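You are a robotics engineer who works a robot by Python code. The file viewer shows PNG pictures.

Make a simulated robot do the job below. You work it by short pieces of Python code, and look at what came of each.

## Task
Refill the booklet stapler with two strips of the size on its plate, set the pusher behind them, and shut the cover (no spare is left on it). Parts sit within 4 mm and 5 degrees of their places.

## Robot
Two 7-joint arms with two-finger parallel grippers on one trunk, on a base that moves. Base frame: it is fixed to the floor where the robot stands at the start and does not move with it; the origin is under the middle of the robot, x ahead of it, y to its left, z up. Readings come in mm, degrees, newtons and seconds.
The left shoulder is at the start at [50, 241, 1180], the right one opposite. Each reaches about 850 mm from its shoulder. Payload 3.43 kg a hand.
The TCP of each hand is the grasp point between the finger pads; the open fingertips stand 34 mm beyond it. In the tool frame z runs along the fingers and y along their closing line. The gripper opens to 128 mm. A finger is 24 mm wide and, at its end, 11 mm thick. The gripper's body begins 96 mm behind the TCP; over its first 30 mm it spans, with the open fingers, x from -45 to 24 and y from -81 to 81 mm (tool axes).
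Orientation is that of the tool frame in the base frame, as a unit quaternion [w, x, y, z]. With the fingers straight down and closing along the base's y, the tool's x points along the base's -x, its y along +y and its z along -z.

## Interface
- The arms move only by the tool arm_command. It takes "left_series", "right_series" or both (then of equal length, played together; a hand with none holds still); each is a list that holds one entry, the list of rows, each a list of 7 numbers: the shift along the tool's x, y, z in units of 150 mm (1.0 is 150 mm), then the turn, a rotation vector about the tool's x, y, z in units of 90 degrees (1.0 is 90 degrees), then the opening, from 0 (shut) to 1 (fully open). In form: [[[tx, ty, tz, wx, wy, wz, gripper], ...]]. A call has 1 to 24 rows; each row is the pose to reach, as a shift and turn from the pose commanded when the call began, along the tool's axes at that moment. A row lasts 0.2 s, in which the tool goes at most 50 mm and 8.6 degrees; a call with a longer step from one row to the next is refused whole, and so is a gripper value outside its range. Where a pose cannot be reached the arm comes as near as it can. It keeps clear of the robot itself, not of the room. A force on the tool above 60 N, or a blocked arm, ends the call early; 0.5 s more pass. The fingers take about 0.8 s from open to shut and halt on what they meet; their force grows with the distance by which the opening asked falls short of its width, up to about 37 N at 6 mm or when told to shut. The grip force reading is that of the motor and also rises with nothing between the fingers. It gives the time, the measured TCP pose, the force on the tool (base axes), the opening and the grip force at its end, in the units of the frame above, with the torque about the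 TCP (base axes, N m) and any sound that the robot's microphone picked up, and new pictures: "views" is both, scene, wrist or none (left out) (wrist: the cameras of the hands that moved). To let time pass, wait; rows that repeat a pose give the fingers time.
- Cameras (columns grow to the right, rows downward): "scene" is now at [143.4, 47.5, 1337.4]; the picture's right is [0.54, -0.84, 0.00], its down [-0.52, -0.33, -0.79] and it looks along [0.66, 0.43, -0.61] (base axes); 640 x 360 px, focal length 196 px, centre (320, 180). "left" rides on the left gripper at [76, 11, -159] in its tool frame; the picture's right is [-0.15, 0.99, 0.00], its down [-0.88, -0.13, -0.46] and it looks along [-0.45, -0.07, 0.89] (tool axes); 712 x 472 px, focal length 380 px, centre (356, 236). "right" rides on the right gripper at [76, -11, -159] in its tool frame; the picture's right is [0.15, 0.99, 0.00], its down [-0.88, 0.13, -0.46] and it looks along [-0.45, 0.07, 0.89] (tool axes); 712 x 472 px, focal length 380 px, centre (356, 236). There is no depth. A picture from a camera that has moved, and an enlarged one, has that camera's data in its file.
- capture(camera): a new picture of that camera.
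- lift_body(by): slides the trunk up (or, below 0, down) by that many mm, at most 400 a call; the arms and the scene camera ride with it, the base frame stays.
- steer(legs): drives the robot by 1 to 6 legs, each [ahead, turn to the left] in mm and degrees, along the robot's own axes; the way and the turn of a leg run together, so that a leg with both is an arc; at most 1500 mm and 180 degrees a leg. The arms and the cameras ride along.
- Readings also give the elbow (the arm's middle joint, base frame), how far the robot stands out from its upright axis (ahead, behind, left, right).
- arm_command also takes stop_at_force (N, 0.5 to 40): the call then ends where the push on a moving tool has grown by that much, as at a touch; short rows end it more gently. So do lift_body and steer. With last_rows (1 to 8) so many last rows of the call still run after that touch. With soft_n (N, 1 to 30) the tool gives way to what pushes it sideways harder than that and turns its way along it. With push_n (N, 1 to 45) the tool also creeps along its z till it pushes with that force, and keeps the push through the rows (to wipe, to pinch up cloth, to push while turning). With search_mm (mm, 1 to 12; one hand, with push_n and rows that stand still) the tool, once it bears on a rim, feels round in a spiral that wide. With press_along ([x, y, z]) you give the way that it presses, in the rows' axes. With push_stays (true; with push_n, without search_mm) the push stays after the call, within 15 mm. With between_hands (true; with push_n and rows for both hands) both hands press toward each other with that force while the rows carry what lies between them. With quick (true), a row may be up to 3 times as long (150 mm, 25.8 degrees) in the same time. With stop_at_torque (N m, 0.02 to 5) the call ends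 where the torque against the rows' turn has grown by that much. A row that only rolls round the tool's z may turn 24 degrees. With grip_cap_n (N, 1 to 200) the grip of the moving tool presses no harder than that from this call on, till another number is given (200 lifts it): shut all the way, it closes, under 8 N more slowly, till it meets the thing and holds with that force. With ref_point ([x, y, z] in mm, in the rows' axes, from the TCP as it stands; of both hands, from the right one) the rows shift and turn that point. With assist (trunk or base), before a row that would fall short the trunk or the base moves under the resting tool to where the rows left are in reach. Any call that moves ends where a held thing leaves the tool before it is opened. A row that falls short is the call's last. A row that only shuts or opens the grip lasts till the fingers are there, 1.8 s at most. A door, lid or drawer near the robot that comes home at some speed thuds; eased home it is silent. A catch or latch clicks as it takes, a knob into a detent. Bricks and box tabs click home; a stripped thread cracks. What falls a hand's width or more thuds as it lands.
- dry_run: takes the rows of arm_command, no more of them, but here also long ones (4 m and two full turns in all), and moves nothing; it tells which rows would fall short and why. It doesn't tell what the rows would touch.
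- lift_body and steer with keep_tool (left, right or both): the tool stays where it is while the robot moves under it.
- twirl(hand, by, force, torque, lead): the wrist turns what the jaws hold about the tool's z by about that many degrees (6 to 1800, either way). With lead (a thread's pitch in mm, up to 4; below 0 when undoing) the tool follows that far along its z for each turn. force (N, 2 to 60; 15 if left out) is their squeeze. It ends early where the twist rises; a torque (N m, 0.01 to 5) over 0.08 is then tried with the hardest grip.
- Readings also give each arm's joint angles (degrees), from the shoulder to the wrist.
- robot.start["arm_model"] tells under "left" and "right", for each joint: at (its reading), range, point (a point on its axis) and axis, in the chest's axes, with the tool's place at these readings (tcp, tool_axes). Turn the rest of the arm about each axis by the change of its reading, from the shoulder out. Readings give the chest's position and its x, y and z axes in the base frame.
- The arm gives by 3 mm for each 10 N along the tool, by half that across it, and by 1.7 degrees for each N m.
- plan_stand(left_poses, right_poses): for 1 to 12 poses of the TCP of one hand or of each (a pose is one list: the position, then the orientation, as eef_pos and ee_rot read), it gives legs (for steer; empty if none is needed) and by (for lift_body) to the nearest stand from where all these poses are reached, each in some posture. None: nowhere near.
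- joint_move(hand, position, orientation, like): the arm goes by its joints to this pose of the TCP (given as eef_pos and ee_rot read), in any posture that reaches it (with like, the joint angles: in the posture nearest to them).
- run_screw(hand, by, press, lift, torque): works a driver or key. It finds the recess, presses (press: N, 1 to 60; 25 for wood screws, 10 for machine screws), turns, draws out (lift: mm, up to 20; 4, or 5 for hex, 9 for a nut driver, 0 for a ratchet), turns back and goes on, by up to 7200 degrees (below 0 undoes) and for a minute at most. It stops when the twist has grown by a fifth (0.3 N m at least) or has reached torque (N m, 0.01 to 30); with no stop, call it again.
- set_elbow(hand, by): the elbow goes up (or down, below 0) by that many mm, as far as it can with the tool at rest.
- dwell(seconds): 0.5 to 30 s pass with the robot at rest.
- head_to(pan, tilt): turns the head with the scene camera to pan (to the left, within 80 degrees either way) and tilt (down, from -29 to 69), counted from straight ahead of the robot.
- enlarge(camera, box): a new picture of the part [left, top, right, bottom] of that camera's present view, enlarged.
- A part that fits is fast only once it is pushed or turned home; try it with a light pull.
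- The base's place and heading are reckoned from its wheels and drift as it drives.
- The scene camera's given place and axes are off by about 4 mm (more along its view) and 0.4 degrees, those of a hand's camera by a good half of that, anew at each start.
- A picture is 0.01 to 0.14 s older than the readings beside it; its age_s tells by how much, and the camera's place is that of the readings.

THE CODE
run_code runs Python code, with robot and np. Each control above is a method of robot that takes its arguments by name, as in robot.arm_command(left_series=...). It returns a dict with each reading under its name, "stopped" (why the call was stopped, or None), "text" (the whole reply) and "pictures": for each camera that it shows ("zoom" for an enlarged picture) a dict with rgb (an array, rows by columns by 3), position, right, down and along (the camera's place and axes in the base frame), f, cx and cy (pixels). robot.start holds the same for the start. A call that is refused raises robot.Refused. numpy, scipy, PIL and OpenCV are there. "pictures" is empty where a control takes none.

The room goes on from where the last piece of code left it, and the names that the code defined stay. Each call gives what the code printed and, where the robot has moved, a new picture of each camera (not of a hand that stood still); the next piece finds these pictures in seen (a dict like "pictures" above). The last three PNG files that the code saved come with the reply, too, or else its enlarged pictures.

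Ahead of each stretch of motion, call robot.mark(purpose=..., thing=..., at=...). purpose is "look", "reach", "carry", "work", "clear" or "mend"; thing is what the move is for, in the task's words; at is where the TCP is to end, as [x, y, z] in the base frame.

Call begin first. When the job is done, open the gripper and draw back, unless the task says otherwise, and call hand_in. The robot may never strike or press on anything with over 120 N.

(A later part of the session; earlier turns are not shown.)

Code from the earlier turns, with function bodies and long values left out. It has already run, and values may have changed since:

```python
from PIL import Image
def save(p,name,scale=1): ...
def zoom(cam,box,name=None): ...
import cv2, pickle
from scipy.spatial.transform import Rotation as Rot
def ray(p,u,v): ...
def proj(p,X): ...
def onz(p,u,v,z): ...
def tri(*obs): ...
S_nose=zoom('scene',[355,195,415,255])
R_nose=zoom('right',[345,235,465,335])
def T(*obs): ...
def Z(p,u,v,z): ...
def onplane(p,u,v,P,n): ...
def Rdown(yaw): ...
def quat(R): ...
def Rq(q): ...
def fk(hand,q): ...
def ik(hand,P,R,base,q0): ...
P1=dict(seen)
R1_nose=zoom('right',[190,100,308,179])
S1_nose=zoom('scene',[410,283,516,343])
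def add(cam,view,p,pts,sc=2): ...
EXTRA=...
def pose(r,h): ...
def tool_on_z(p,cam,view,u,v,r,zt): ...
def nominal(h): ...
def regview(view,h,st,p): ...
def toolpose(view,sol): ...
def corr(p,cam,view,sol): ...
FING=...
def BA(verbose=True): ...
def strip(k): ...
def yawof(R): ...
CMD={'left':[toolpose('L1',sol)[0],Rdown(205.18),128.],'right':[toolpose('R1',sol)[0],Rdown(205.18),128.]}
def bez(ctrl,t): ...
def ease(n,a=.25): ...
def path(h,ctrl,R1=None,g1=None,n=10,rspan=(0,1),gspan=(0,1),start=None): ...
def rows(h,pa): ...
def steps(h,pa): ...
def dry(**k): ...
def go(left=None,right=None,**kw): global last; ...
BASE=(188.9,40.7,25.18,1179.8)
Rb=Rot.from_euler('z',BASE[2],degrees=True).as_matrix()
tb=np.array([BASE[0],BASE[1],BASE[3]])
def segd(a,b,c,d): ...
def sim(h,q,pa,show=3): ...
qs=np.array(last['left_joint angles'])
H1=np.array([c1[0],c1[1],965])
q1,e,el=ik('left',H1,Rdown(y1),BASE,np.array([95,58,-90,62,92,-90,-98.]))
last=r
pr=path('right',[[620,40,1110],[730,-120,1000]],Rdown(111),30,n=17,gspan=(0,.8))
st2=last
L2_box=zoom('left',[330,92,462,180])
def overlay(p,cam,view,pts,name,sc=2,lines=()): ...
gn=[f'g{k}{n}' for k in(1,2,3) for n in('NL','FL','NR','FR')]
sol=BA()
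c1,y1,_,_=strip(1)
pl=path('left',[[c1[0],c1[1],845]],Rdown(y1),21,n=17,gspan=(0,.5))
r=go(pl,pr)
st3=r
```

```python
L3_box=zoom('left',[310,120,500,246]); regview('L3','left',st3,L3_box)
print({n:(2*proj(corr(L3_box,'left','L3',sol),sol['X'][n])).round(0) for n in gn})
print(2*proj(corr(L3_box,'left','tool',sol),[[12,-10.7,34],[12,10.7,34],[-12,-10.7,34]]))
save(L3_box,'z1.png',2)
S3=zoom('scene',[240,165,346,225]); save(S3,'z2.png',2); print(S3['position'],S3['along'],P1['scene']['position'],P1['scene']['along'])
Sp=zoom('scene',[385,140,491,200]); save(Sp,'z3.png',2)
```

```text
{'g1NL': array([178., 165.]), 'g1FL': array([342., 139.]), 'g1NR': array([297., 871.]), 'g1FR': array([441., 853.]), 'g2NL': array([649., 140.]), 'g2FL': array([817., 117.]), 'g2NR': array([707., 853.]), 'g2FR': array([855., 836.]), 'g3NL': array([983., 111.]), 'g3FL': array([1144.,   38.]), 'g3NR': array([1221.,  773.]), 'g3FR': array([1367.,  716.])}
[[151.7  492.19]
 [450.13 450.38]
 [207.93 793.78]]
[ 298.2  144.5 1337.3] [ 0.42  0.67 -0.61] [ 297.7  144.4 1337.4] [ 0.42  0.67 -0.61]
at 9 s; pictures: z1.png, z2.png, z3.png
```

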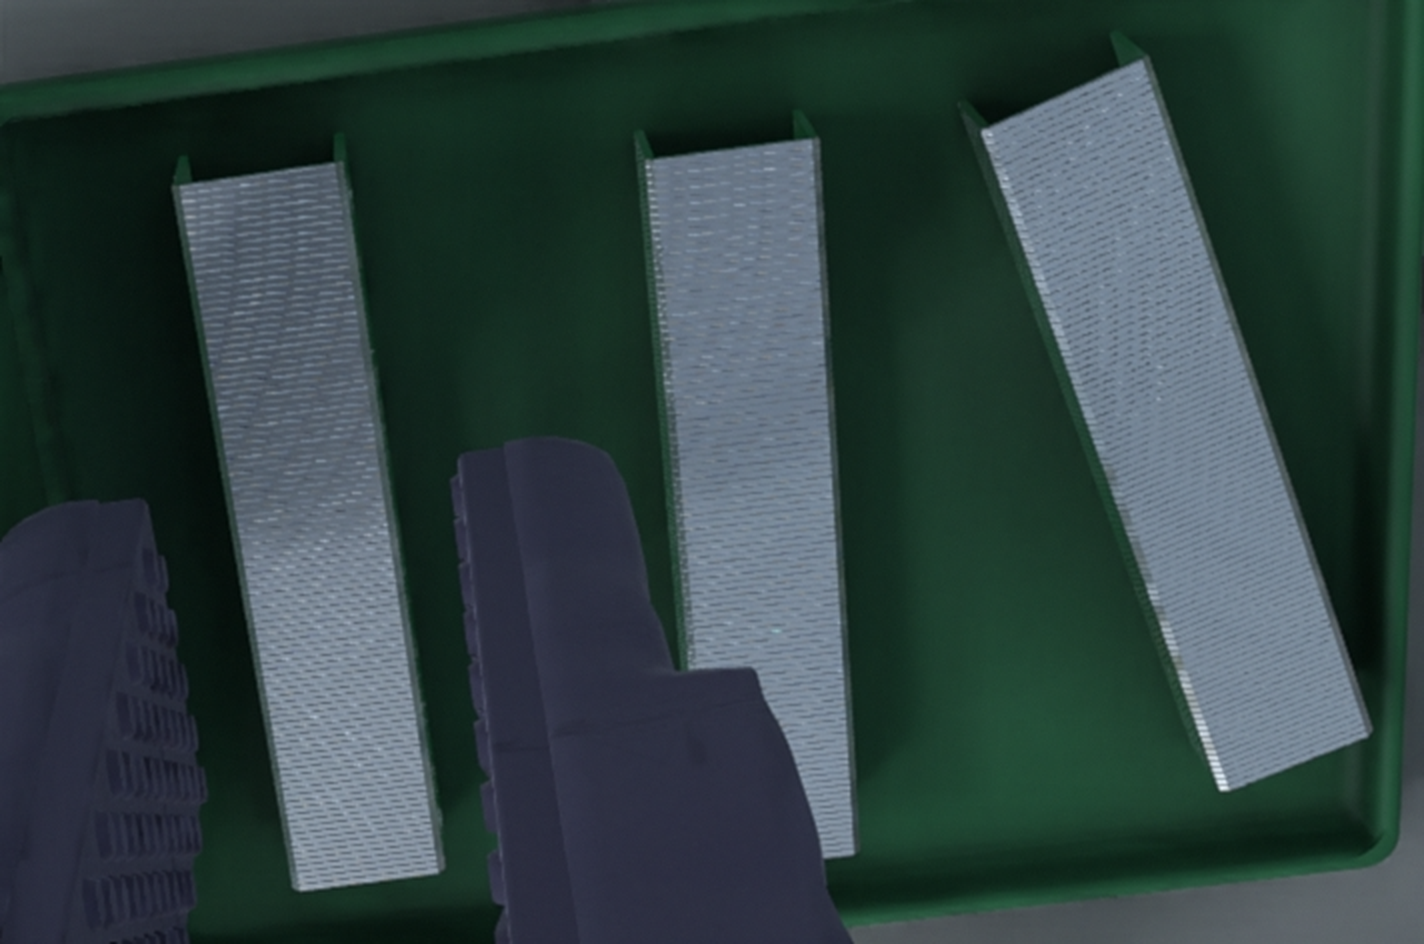

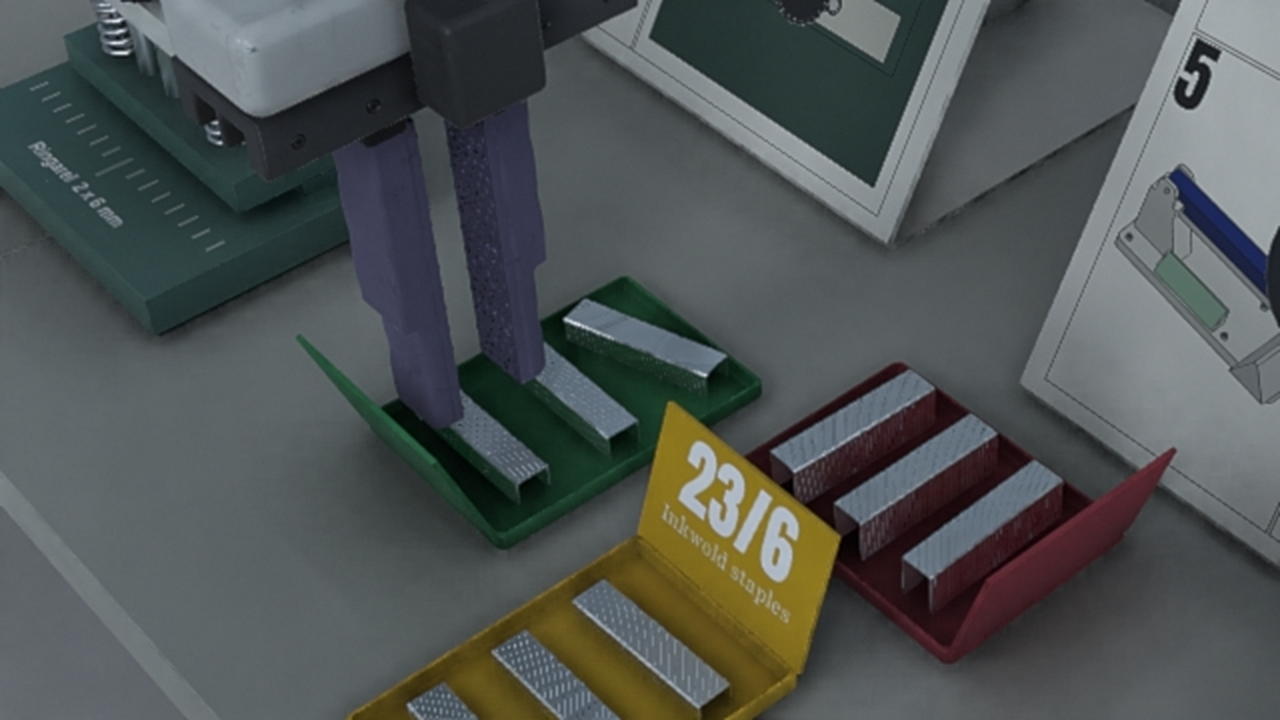

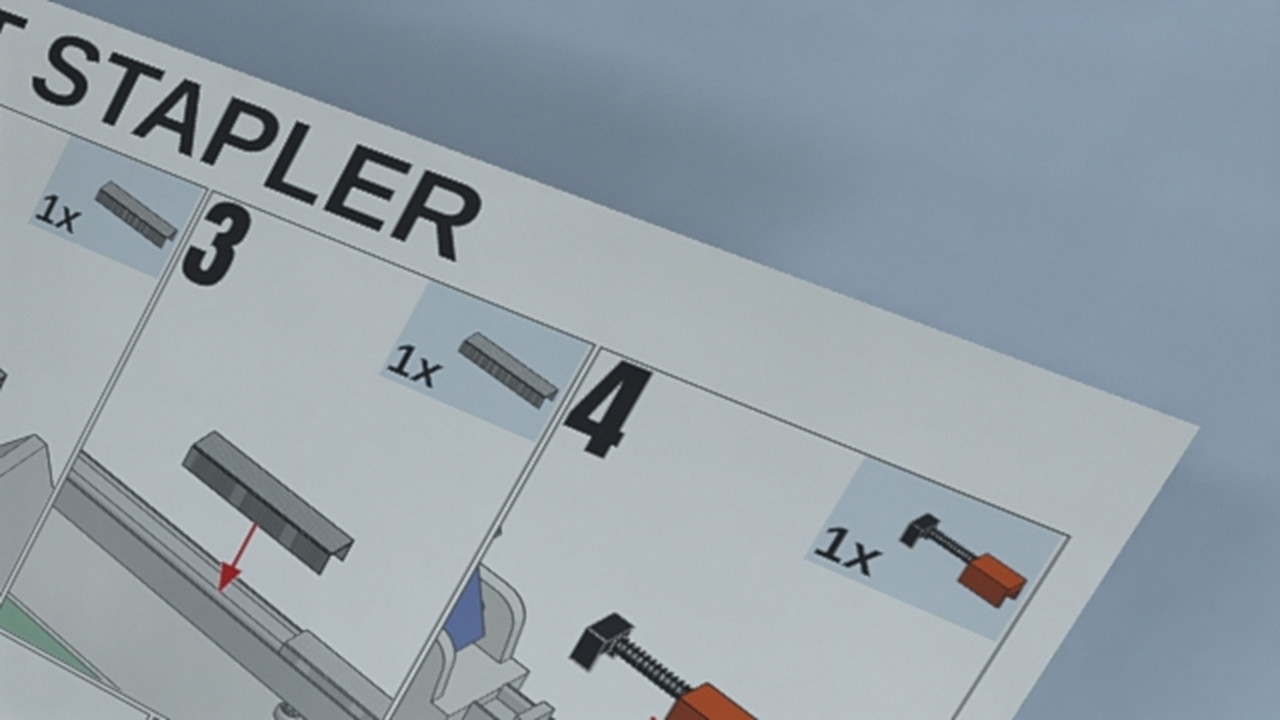

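```python
add('left','L3',L3_box,{'g1NL':(177,185),'g1FL':(340,162),'g1NR':(297,891),'g1FR':(442,872),'g2NL':(647,159),'g2FL':(816,138),'g2FR':(856,854),'g3NL':(981,131),'g3FL':(1145,56),'g3NR':(1223,792),'g3FR':(1369,735)})
add('left','L3',L3_box,{'g1NLb':(180,156),'g2NLb':(634,131)})
FING[:]=[(c,p,uv,(xy[0],np.sign(xy[1])*64.5)) for c,p,uv,xy in FING[:8]]+[('left',L3_box,(148/2,497/2),(12,-11.0)),('left',L3_box,(457/2,454/2),(12,11.0))]
CV={'L2':(H1.copy(),Rdown(101.987)),'L3':(CMD['left'][0].copy(),CMD['left'][1].copy())}
def cmdprior(s):
    out=[]
    for v,(P,R) in CV.items():
        if v in s['view']:
            Pv,Rv=toolpose(v,s); out+=list((Pv-P)/.5)+list(np.degrees(Rot.from_matrix(Rv@R.T).as_rotvec())/.25)
    return np.array(out)
EXTRA.append(cmdprior)
sol=BA()
for k in(1,2,3): print(strip(k))
print(sol['sd']['X']['g1NL'],toolpose('L3',sol)[0],yawof(toolpose('L3',sol)[1]))
print([(proj(corr(p,c,'tool',sol),[xy[0],xy[1],34])-uv).round(1) for c,p,uv,xy in FING])
X=sol['X']
def magframe():
    X=sol['X']; O=(X['noseN']+X['noseF'])/2; Pp=(X['postRF']+X['postRN'])/2; d=Pp-O; d[2]=0; d/=np.linalg.norm(d)
    return O,d,np.array([d[1],-d[0],0])
O,ex,ey=magframe(); print(O,np.degrees(np.arctan2(ex[1],ex[0])))
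for a_,b_ in(('plFL','plRL'),('plFU','plRU'),('scrFN','scrRN')): d=X[b_]-X[a_]; print(np.degrees(np.arctan2(d[1],d[0])))
def M(s,t,z): return np.array([O[0],O[1],0])+ex*s+ey*t+[0,0,z]
def Mi(P): return np.array([(P-O)@ex,(P-O)@ey,P[2]])
for n in('noseN','noseF','cheekF','cheekN','postFF','postRF','postRN','pin','scrRN','scrRF'): print(n,Mi(X[n]))
from scipy.ndimage import map_coordinates
def rectify(p,cam,view,z,s0,s1,t0,t1,res=.05):
    q=corr(p,cam,view,sol); ss,tt=np.meshgrid(np.arange(s0,s1,res)+res/2,np.arange(t0,t1,res)+res/2,indexing='ij')
    W=np.array([O[0],O[1],z])+ss[...,None]*ex+tt[...,None]*ey; uv=proj(q,W)-.5
    return cv2.remap(p['rgb'].astype(np.uint8),uv[...,0].astype(np.float32),uv[...,1].astype(np.float32),cv2.INTER_CUBIC)
def profiles(lst,z,name,t0=-20,t1=15):
    out=[]
    for p,cam,view,s0,s1 in lst:
        im=rectify(p,cam,view,z,s0,s1,t0,t1,.025).mean(0); im=np.clip(im*1.6,0,255); out.append(np.repeat(im[None],90,0)); out.append(np.full((22,len(im),3),255))
        c=Mi(corr(p,cam,view,sol)['position']); print(view,'cam',c,'tan',c[1]/(c[2]-z))
    im=np.ascontiguousarray(np.vstack(out).astype(np.uint8))
    for k in range(len(lst)):
        for t in range(t0,t1):
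            x=int((t-t0)*40); cv2.line(im,(x,112*k+82),(x,112*k+96),(255,0,0),1); cv2.putText(im,str(t),(x-8,112*k+108),0,.38,(0,0,0),1)
    Image.fromarray(im).save(name)
profiles([(R1_nose,'right','R1',25,45),(R_nose,'right','R0',25,45),(S1_nose,'scene','S1',25,45),(S_nose,'scene','S0',22,40)],853,'z1.png')
```

```text
rms px 0.36193068344229784 []
{'scene': array([ 2.67,  1.9 , -3.28,  0.2 ,  0.05, -0.17]), 'left': array([ 1.52, -1.46, -0.78,  0.1 , -0.05, -0.02]), 'right': array([-0.61,  0.04, -1.02, -0.01,  0.02,  0.21])} [ 0.28 -1.97  0.09  0.21]
{'L0': array([ 0.05, -0.16,  0.31, -0.02,  0.02,  0.  ]), 'L1': array([-0.06, -0.02, -0.4 ,  0.  ,  0.02, -0.01]), 'L2': array([ 0.05, -0.95,  0.31, -0.05,  0.  ,  0.03]), 'L3': array([-0.24,  0.05, -0.46,  0.02, -0.01, -0.07]), 'R0': array([-0.04,  0.2 , -0.06,  0.04, -0.  ,  0.01]), 'R1': array([ 0.03,  0.1 ,  0.2 , -0.02, -0.  , -0.02]), 'S0': array([-0.02, -0.16, -0.08, -0.  ,  0.01, -0.01]), 'S1': array([ 0.03, -0.1 ,  0.02,  0.02, -0.03,  0.01])}
(array([464.09, 709.71, 791.2 ]), np.float64(101.9262813104877), np.float64(60.10000031308035), np.float64(12.348732746129505))
(array([498.81, 713.84, 791.2 ]), np.float64(101.28164094611445), np.float64(60.04408487177924), np.float64(12.43685568930639))
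(array([531.19, 722.64, 791.21]), np.float64(118.8151539464271), np.float64(59.90201072055689), np.float64(12.426237005304873))
[0.27 0.28 0.59] [464.99 711.05 844.92] 102.18094611416154
[array([-0.8, -1.1]), array([2.1, 2.2]), array([ 1.1, -2.7]), array([-0.7,  3.5]), array([-0.3, -1.5]), array([1. , 0.4]), array([-0.5, -2.1]), array([-1.1,  3.1]), array([ 0.2, -1.5]), array([-1.5, -1.4])]
[633.65  79.74 862.65] 101.77441269102069
101.68161636394406
101.677984587211
101.71129629299743
noseN [ -0.12  -8.17 862.31]
noseF [  0.12   8.17 862.99]
cheekF [ 13.66   8.52 862.09]
cheekN [ 13.37  -7.51 859.68]
postFF [180.11   6.49 860.05]
postRF [183.56   6.57 860.07]
postRN [183.61  -6.57 859.95]
pin [219.7  -21.24 866.94]
scrRN [233.57 -42.04 795.22]
scrRF [233.49  41.92 795.24]
R1 cam [ 125.09 -157.65 1299.24] tan -0.353277033040985
R0 cam [  -5.13 -346.93 1299.45] tan -0.7770891062453943
S1 cam [ 127.19 -316.34 1337.93] tan -0.6523464228242611
S0 cam [  63.03 -489.28 1337.92] tan -1.0089850498167066
at 9 s; pictures: z1.png
```

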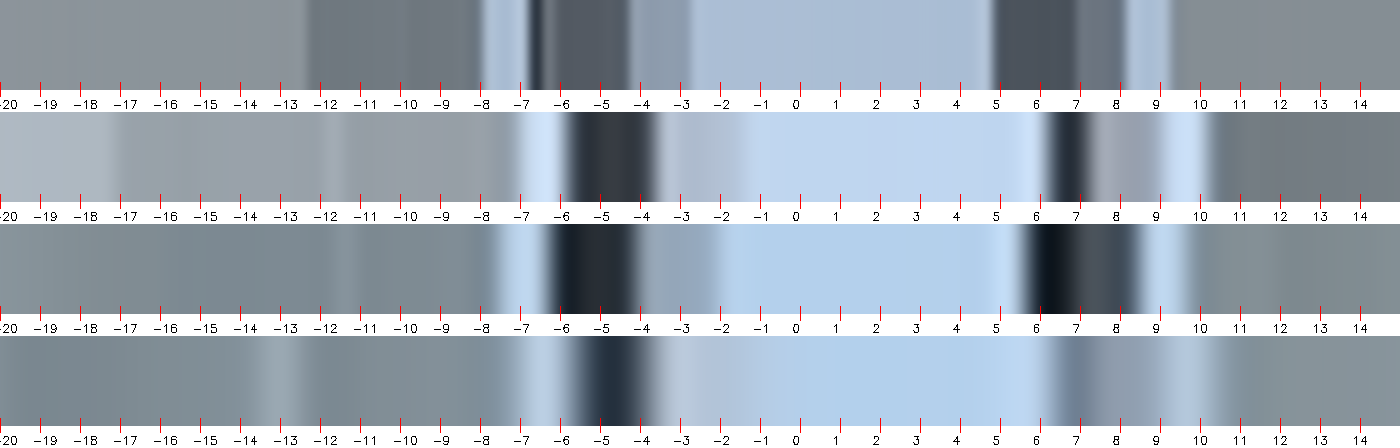

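```python
c1,y1,_,_=strip(1); Pt,Rt=toolpose('L3',sol)
offP=CMD['left'][0]-Pt; offY=yawof(CMD['left'][1])-yawof(Rt); print(offP,offY)
G1=c1+[0,0,30]+offP
robot.mark(purpose='reach',thing='first strip of 23/10 staples',at=G1.tolist())
pl=path('left',[G1],Rdown(y1+offY),21,n=5)
pl+= [[G1,pl[-1][1],0]]
r=go(pl,grip_cap_n=8); st4=r
L4=zoom('left',[290,125,470,244]); regview('L4','left',st4,L4); save(L4,'z1.png',2)
S4=zoom('scene',[240,165,346,225]); save(S4,'z2.png',2)
```

```text
[-0.64 -0.62  0.08] -0.2597346839927326
left cmd [463.45 709.09 821.28] read [463.9 710.9 820.1] d [ 0.45  1.81 -1.18] drot [-0.11  0.23 -0.06] F [-0.4, -0.1, -0.4] T [-0.01, -0.02, 0.03] w 12.4 gf 7.4 elbow [202.9, 573.1, 1129.5] q [75.1, 53.9, -88.7, 56.1, 88.6, -76.3, -101.2]
stopped None chest [189.4, 40.8, 1178.8] clock 12.3 {"left joints allow a turn about the tool's z of": [70.0, -270.0]}
at 12 s; pictures: scene, left, z1.png, z2.png
```

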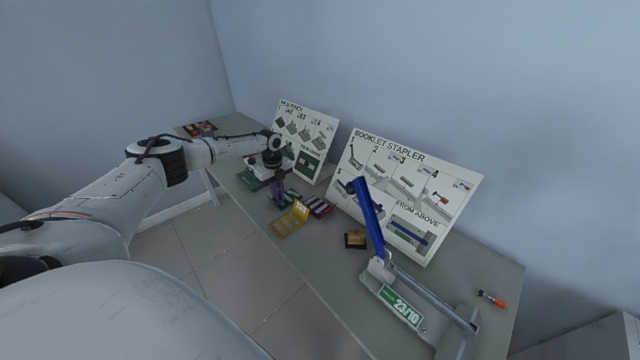

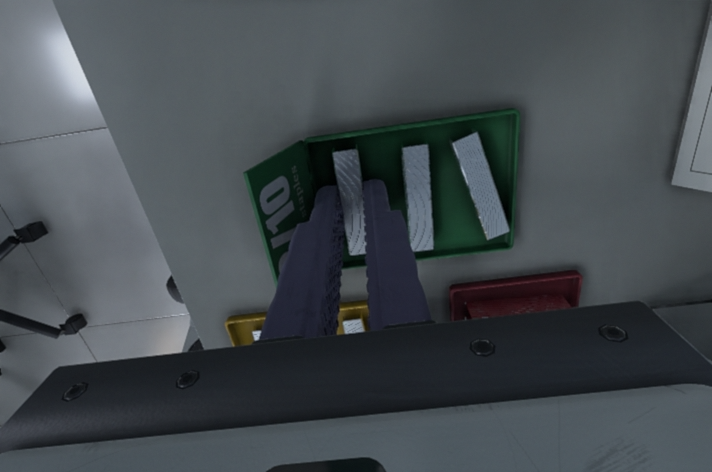

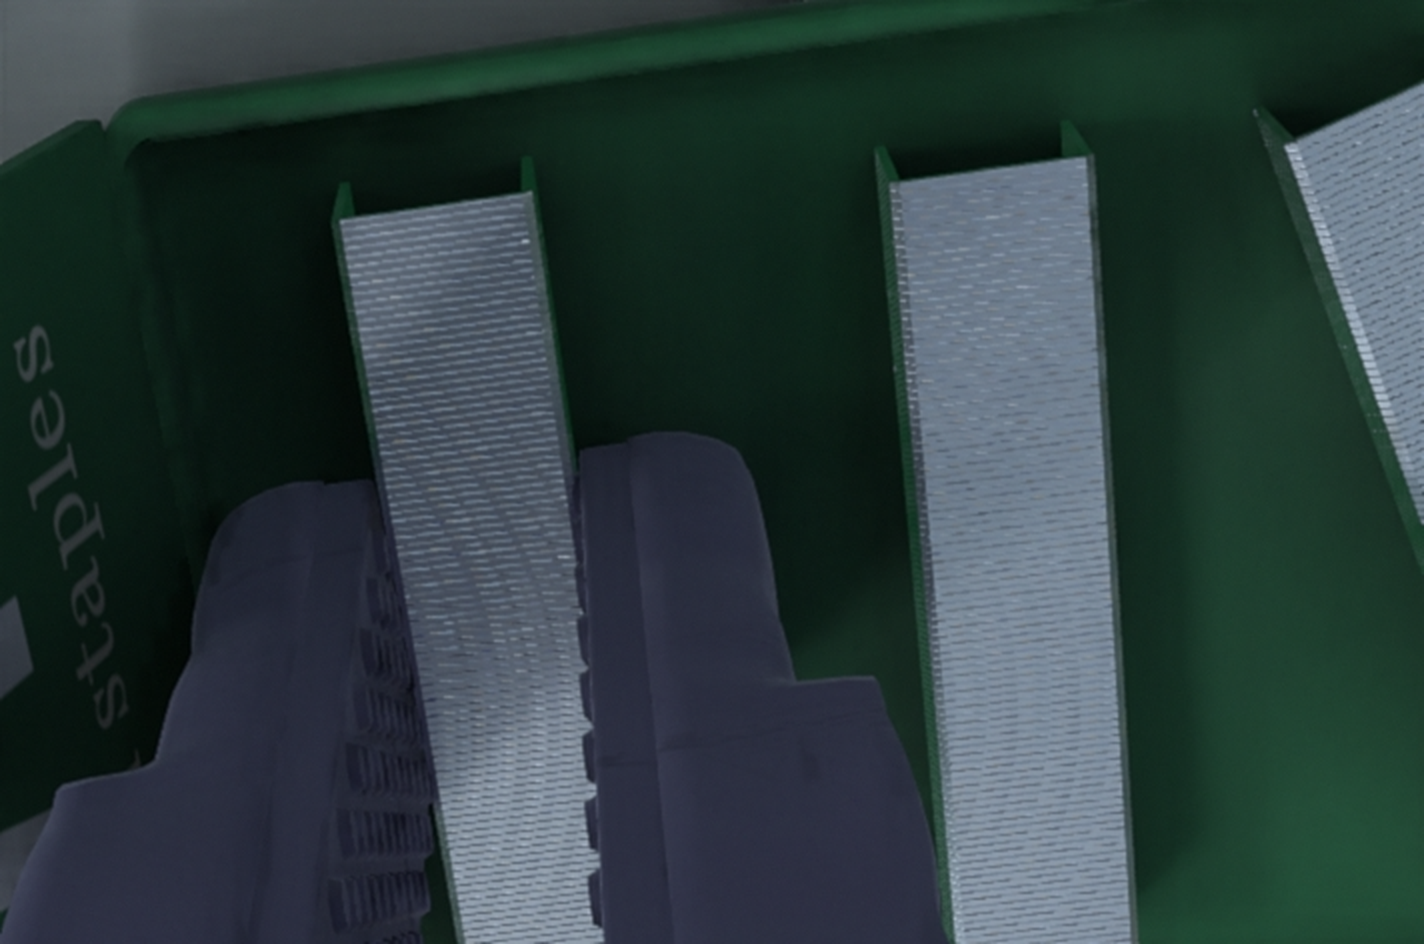

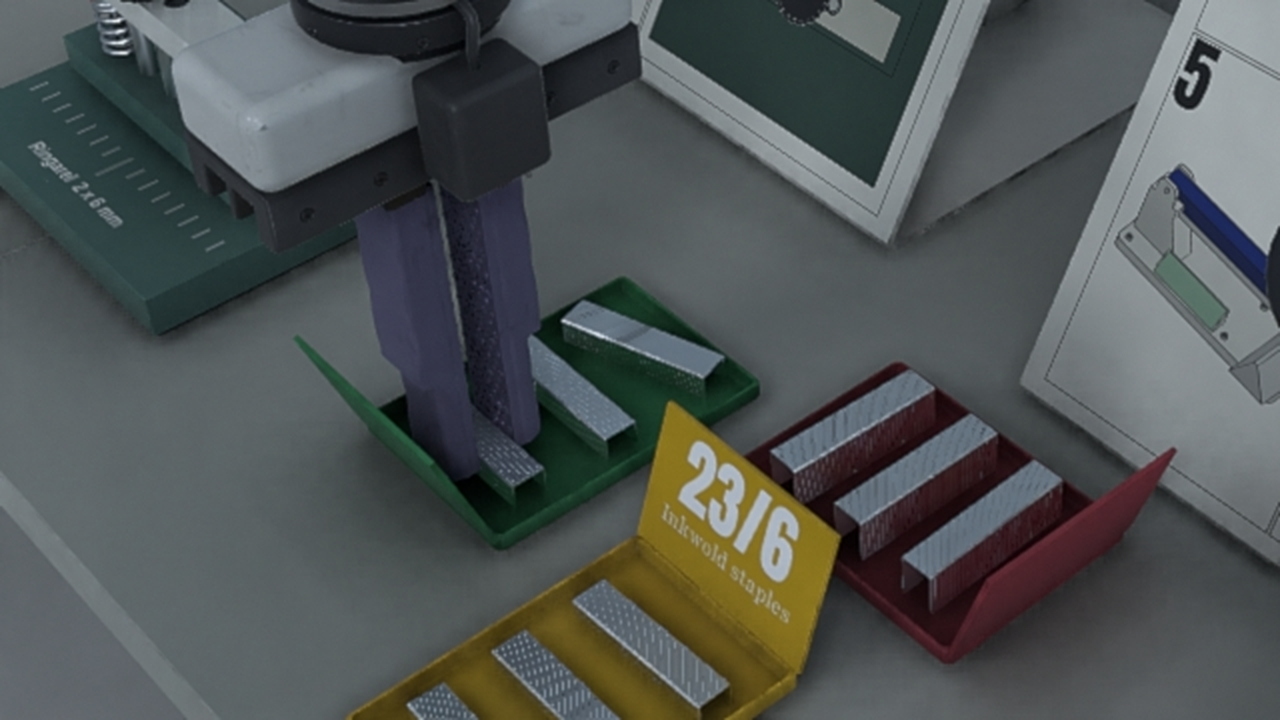

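```python
HB=[255,135,450,264]
L4h=zoom('left',HB); save(L4h,'z1.png',2)
q=corr(L4h,'left','tool',sol)
for x_,y_,z_ in[(30,-6.2,30),(30,6.2,30),(-30,-6.2,30),(-30,6.2,30),(30,-6.4,40),(30,6.4,40)]: print((x_,y_,z_),2*proj(q,[x_,y_,z_]))
YM=101.7
H2=M(2.2+30+4,0,862.5+40+8)
p2=path('left',[[G1[0],G1[1],990],[G1[0],G1[1]-10,980],[330,480,950],[380,230,950],[H2[0]-30,H2[1],990],H2],Rdown(YM),None,n=24)
for P,R,g in p2: print(P.round(0),Mi(P).round(0))
dry(left=p2); print(sim('left',last['left_joint angles'],p2,4))
```

```text
(30, -6.2, 30) [564.99 137.69]
(30, 6.2, 30) [742.86 111.7 ]
(-30, -6.2, 30) [697.46 883.77]
(-30, 6.2, 30) [853.78 863.85]
(30, -6.4, 40) [570.05 101.83]
(30, 6.4, 40) [745.5   76.04]
[463. 709. 830.] [651. -38. 830.]
[463. 709. 845.] [651. -38. 845.]
[463. 708. 867.] [650. -39. 867.]
[462. 705. 895.] [647. -41. 895.]
[456. 692. 928.] [635. -49. 928.]
[444. 660. 950.] [606. -67. 950.]
[433. 621. 958.] [571. -86. 958.]
[425. 581. 961.] [ 533. -102.  961.]
[419. 540. 962.] [ 495. -116.  962.]
[417. 499. 962.] [ 455. -127.  962.]
[417. 458. 962.] [ 415. -135.  962.]
[421. 417. 961.] [ 374. -139.  961.]
[428. 377. 961.] [ 333. -141.  961.]
[439. 337. 961.] [ 292. -138.  961.]
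[453. 299. 960.] [ 251. -132.  960.]
[471. 262. 960.] [ 212. -122.  960.]
[492. 227. 959.] [ 173. -109.  959.]
[517. 194. 957.] [136. -91. 957.]
[545. 165. 953.] [101. -69. 953.]
[572. 142. 948.] [ 74. -47. 948.]
[596. 127. 940.] [ 54. -28. 940.]
[613. 119. 929.] [ 43. -13. 929.]
[623. 116. 918.] [ 37.  -4. 918.]
[626. 115. 910.] [ 36.   0. 910.]
{'left': (np.float64(41.0410112860906), np.float64(0.0017273686835784766))}
every row is in reach
   [463. 709. 830.] [  76.   55.  -89.   57.   89.  -77. -101.] 0.0 [ 201.  579. 1133.] 324
   [456. 692. 928.] [ 86.  61. -87.  69.  88. -89. -95.] 0.0 [ 174.  588. 1169.] 313
   [419. 540. 962.] [ 89.  70. -85. 109.  91. -94. -65.] 0.0 [ 123.  591. 1179.] 218
   [428. 377. 961.] [ 89.  54. -85. 126.  92. -93. -32.] 0.0 [ 208.  581. 1178.] 162
   [492. 227. 959.] [ 90.  22. -87. 114.  91. -93. -11.] 0.0 [ 356.  495. 1179.] 185
   [596. 127. 940.] [ 89.  -3. -89.  81.  88. -91. -19.] 0.0 [ 427.  376. 1172.] 163
   [626. 115. 910.] [ 86.  -9. -91.  70.  86. -88. -24.] 0.0 [ 434.  346. 1158.] 159
(array([ 85.94,  -9.17, -91.26,  69.99,  86.43, -88.06, -24.21]), np.float64(159.17493952041974))
at 12 s; pictures: scene, z1.png
```

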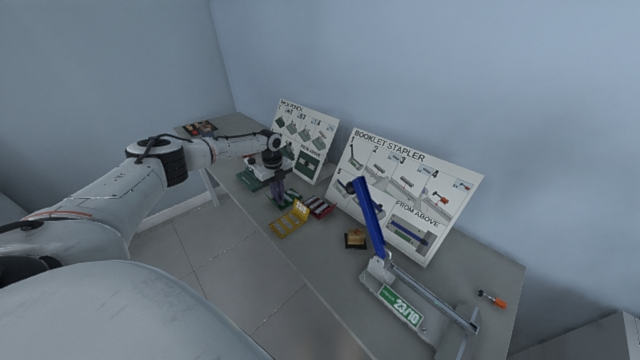

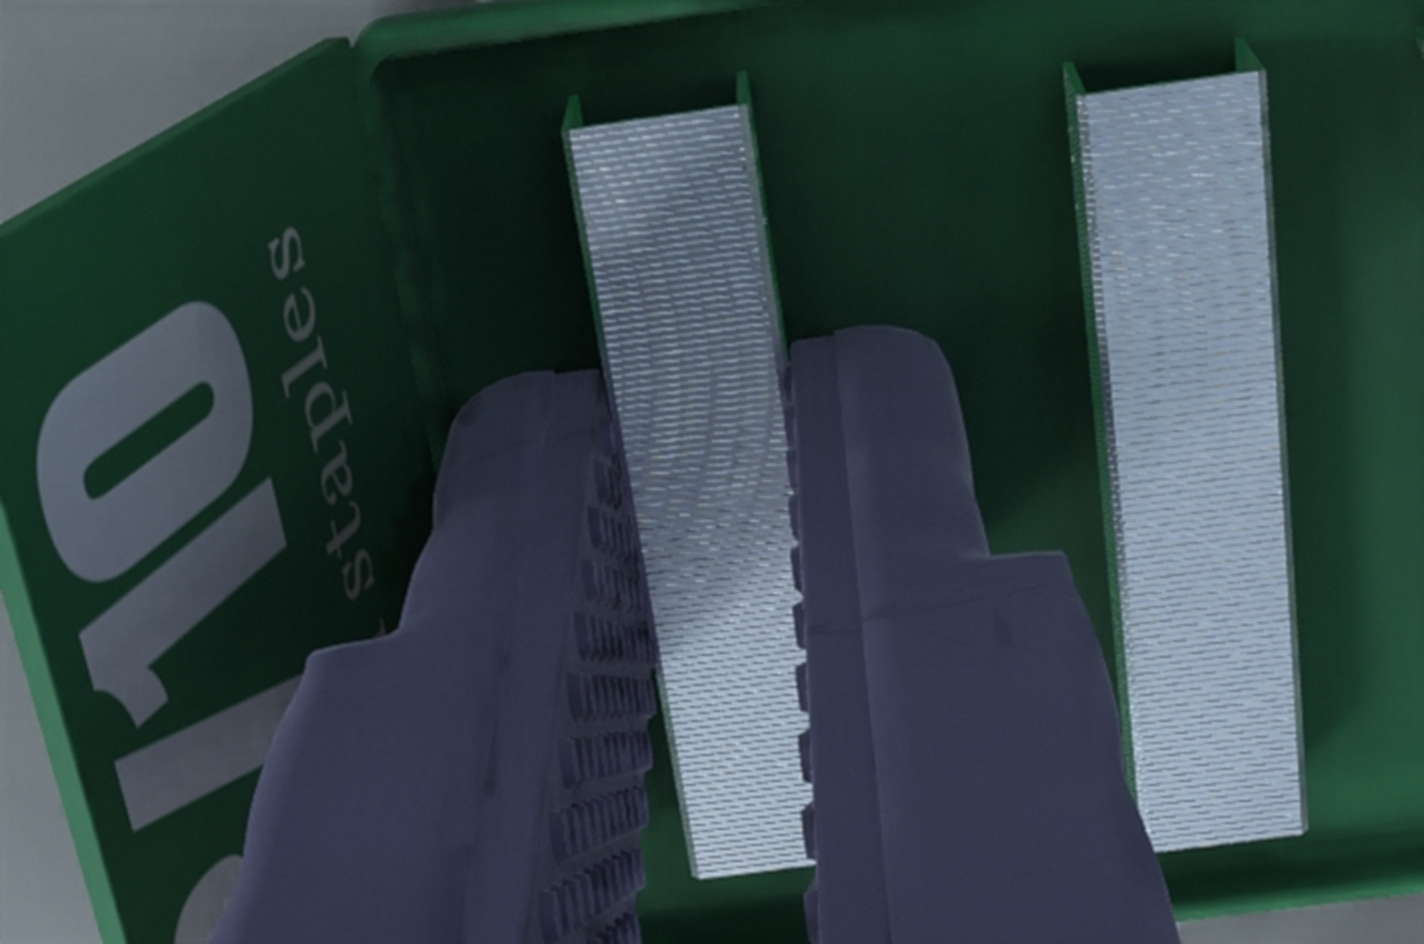

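```python
robot.mark(purpose='carry',thing='first strip of 23/10 staples',at=M(32.2,0,890).tolist())
r=go(p2); st5=r
L5h=zoom('left',HB); regview('L5','left',st5,L5h); save(L5h,'z1.png',2)
L5r=zoom('left',[235,0,430,129]); save(L5r,'z2.png',2)
S5=zoom('scene',[400,283,506,343]); save(S5,'z3.png',2)
```

```text
left cmd [626.26 115.18 910.5 ] read [627.5 115.5 911.2] d [1.24 0.32 0.7 ] drot [-0.03  0.32 -0.09] F [0.5, 0.4, 0.0] T [0.04, 0.0, 0.0] w 12.4 gf 7.6 elbow [433.9, 346.3, 1156.9] q [85.7, -9.4, -91.0, 69.5, 86.3, -88.3, -24.6]
stopped None chest [189.4, 40.8, 1178.7] clock 17.5 {"left joints allow a turn about the tool's z of": [140.0, -200.0]}
at 18 s; pictures: scene, left, z1.png, z2.png, z3.png
```

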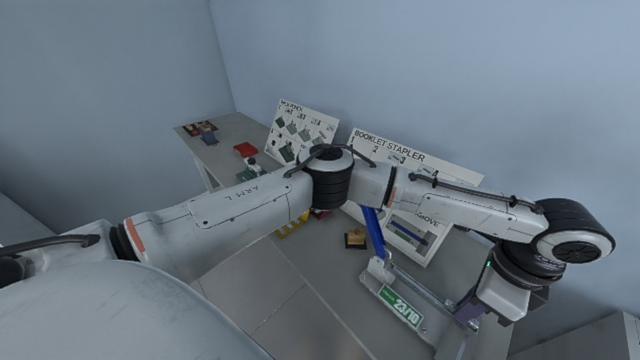

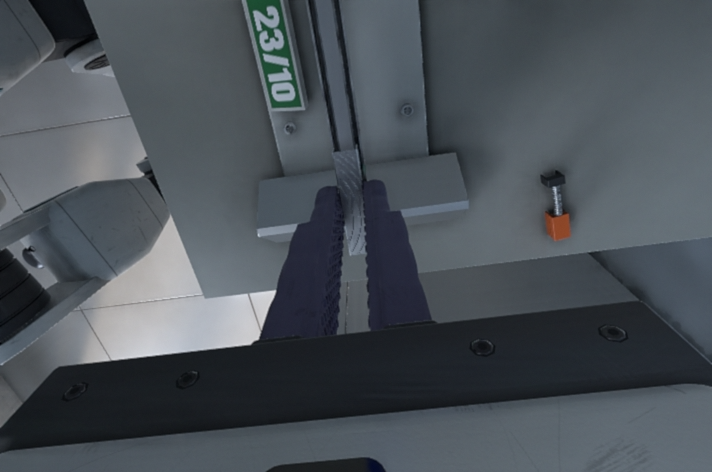

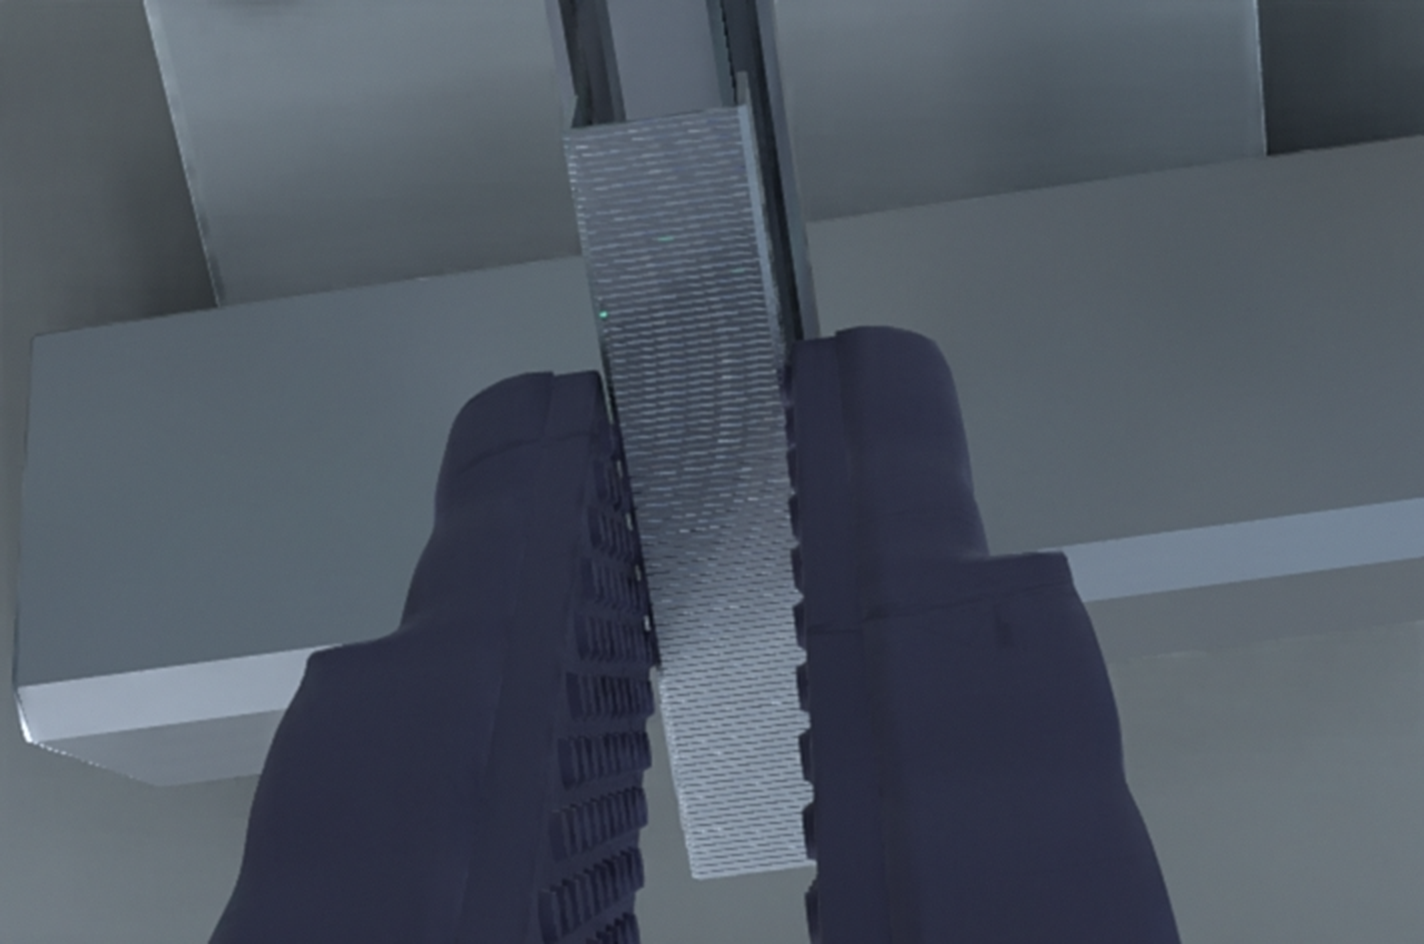

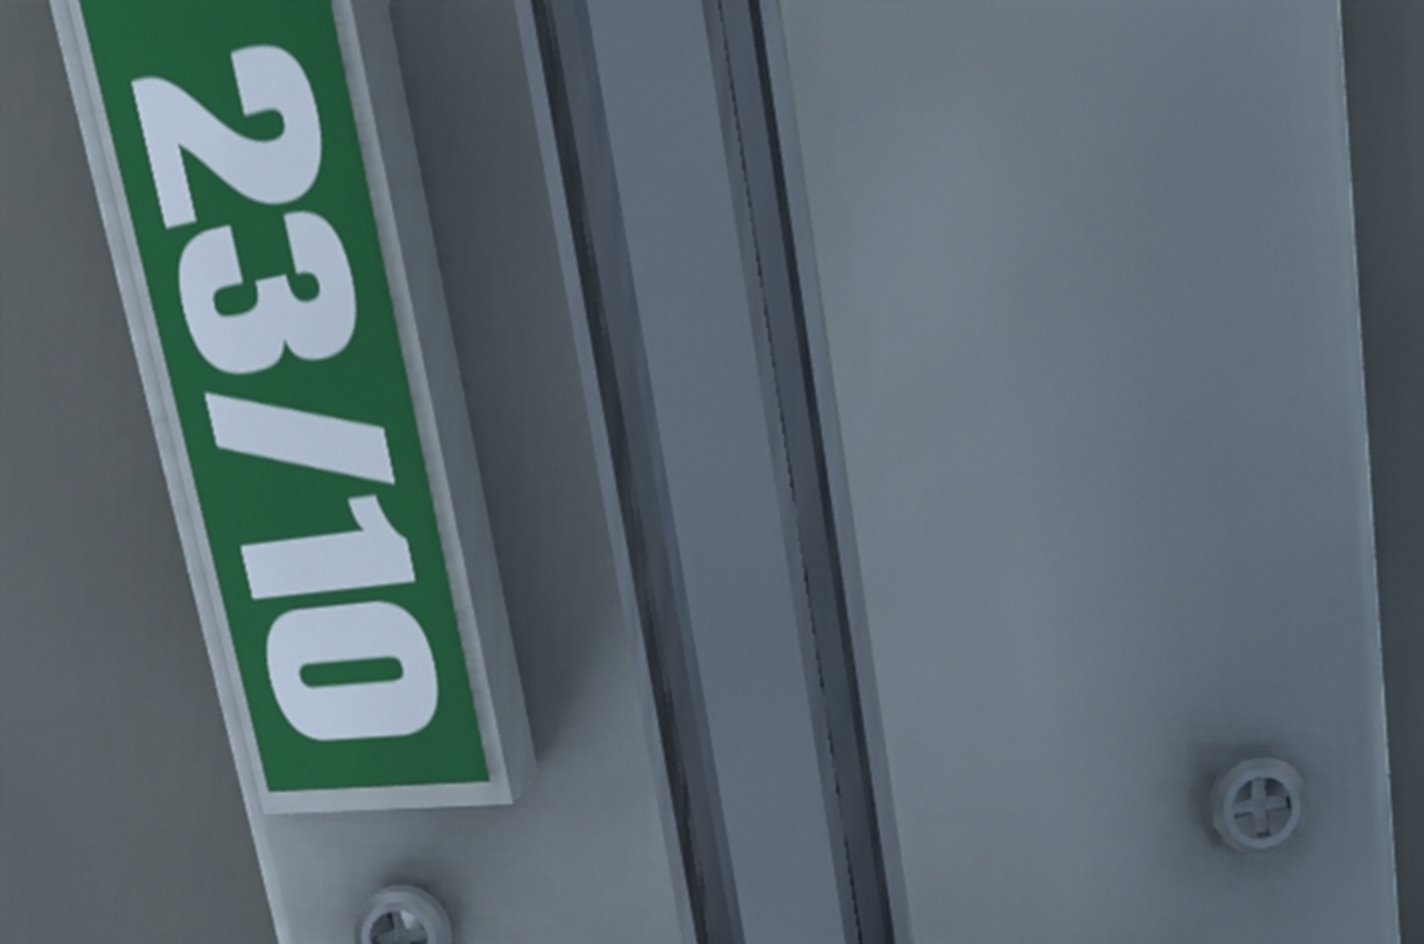

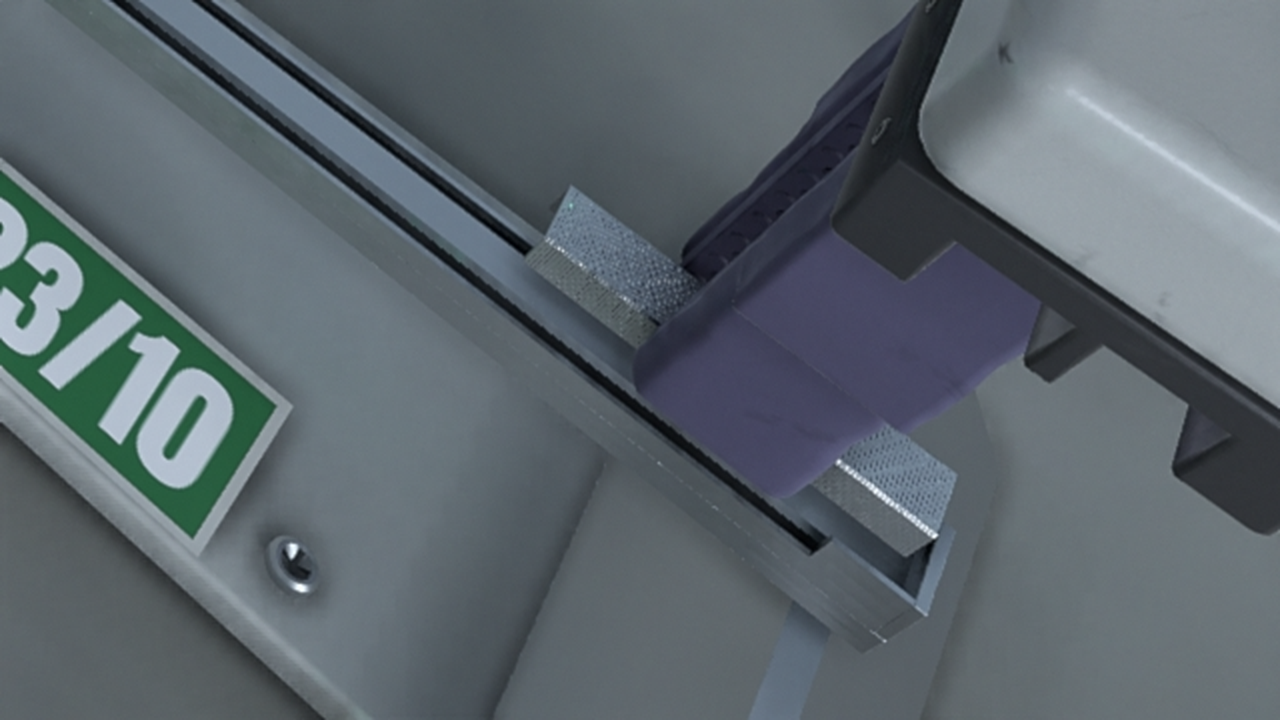

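```python
L5s=zoom('left',[265,70,425,176]); save(L5s,'z1.png',2)
L5p=zoom('left',[495,165,613,244]); save(L5p,'z2.png',2)
print(S5['position'],S1_nose['position'],S5['cx'],S5['cy'],S5['f'],S1_nose['cx'],S1_nose['cy'],S1_nose['f'])
```

```text
[ 298.2  144.5 1337.2] [ 297.7  144.4 1337.4] -478.0 -618.0 1176.9 -538.0 -618.0 1176.9
at 18 s; pictures: z1.png, z2.png
```

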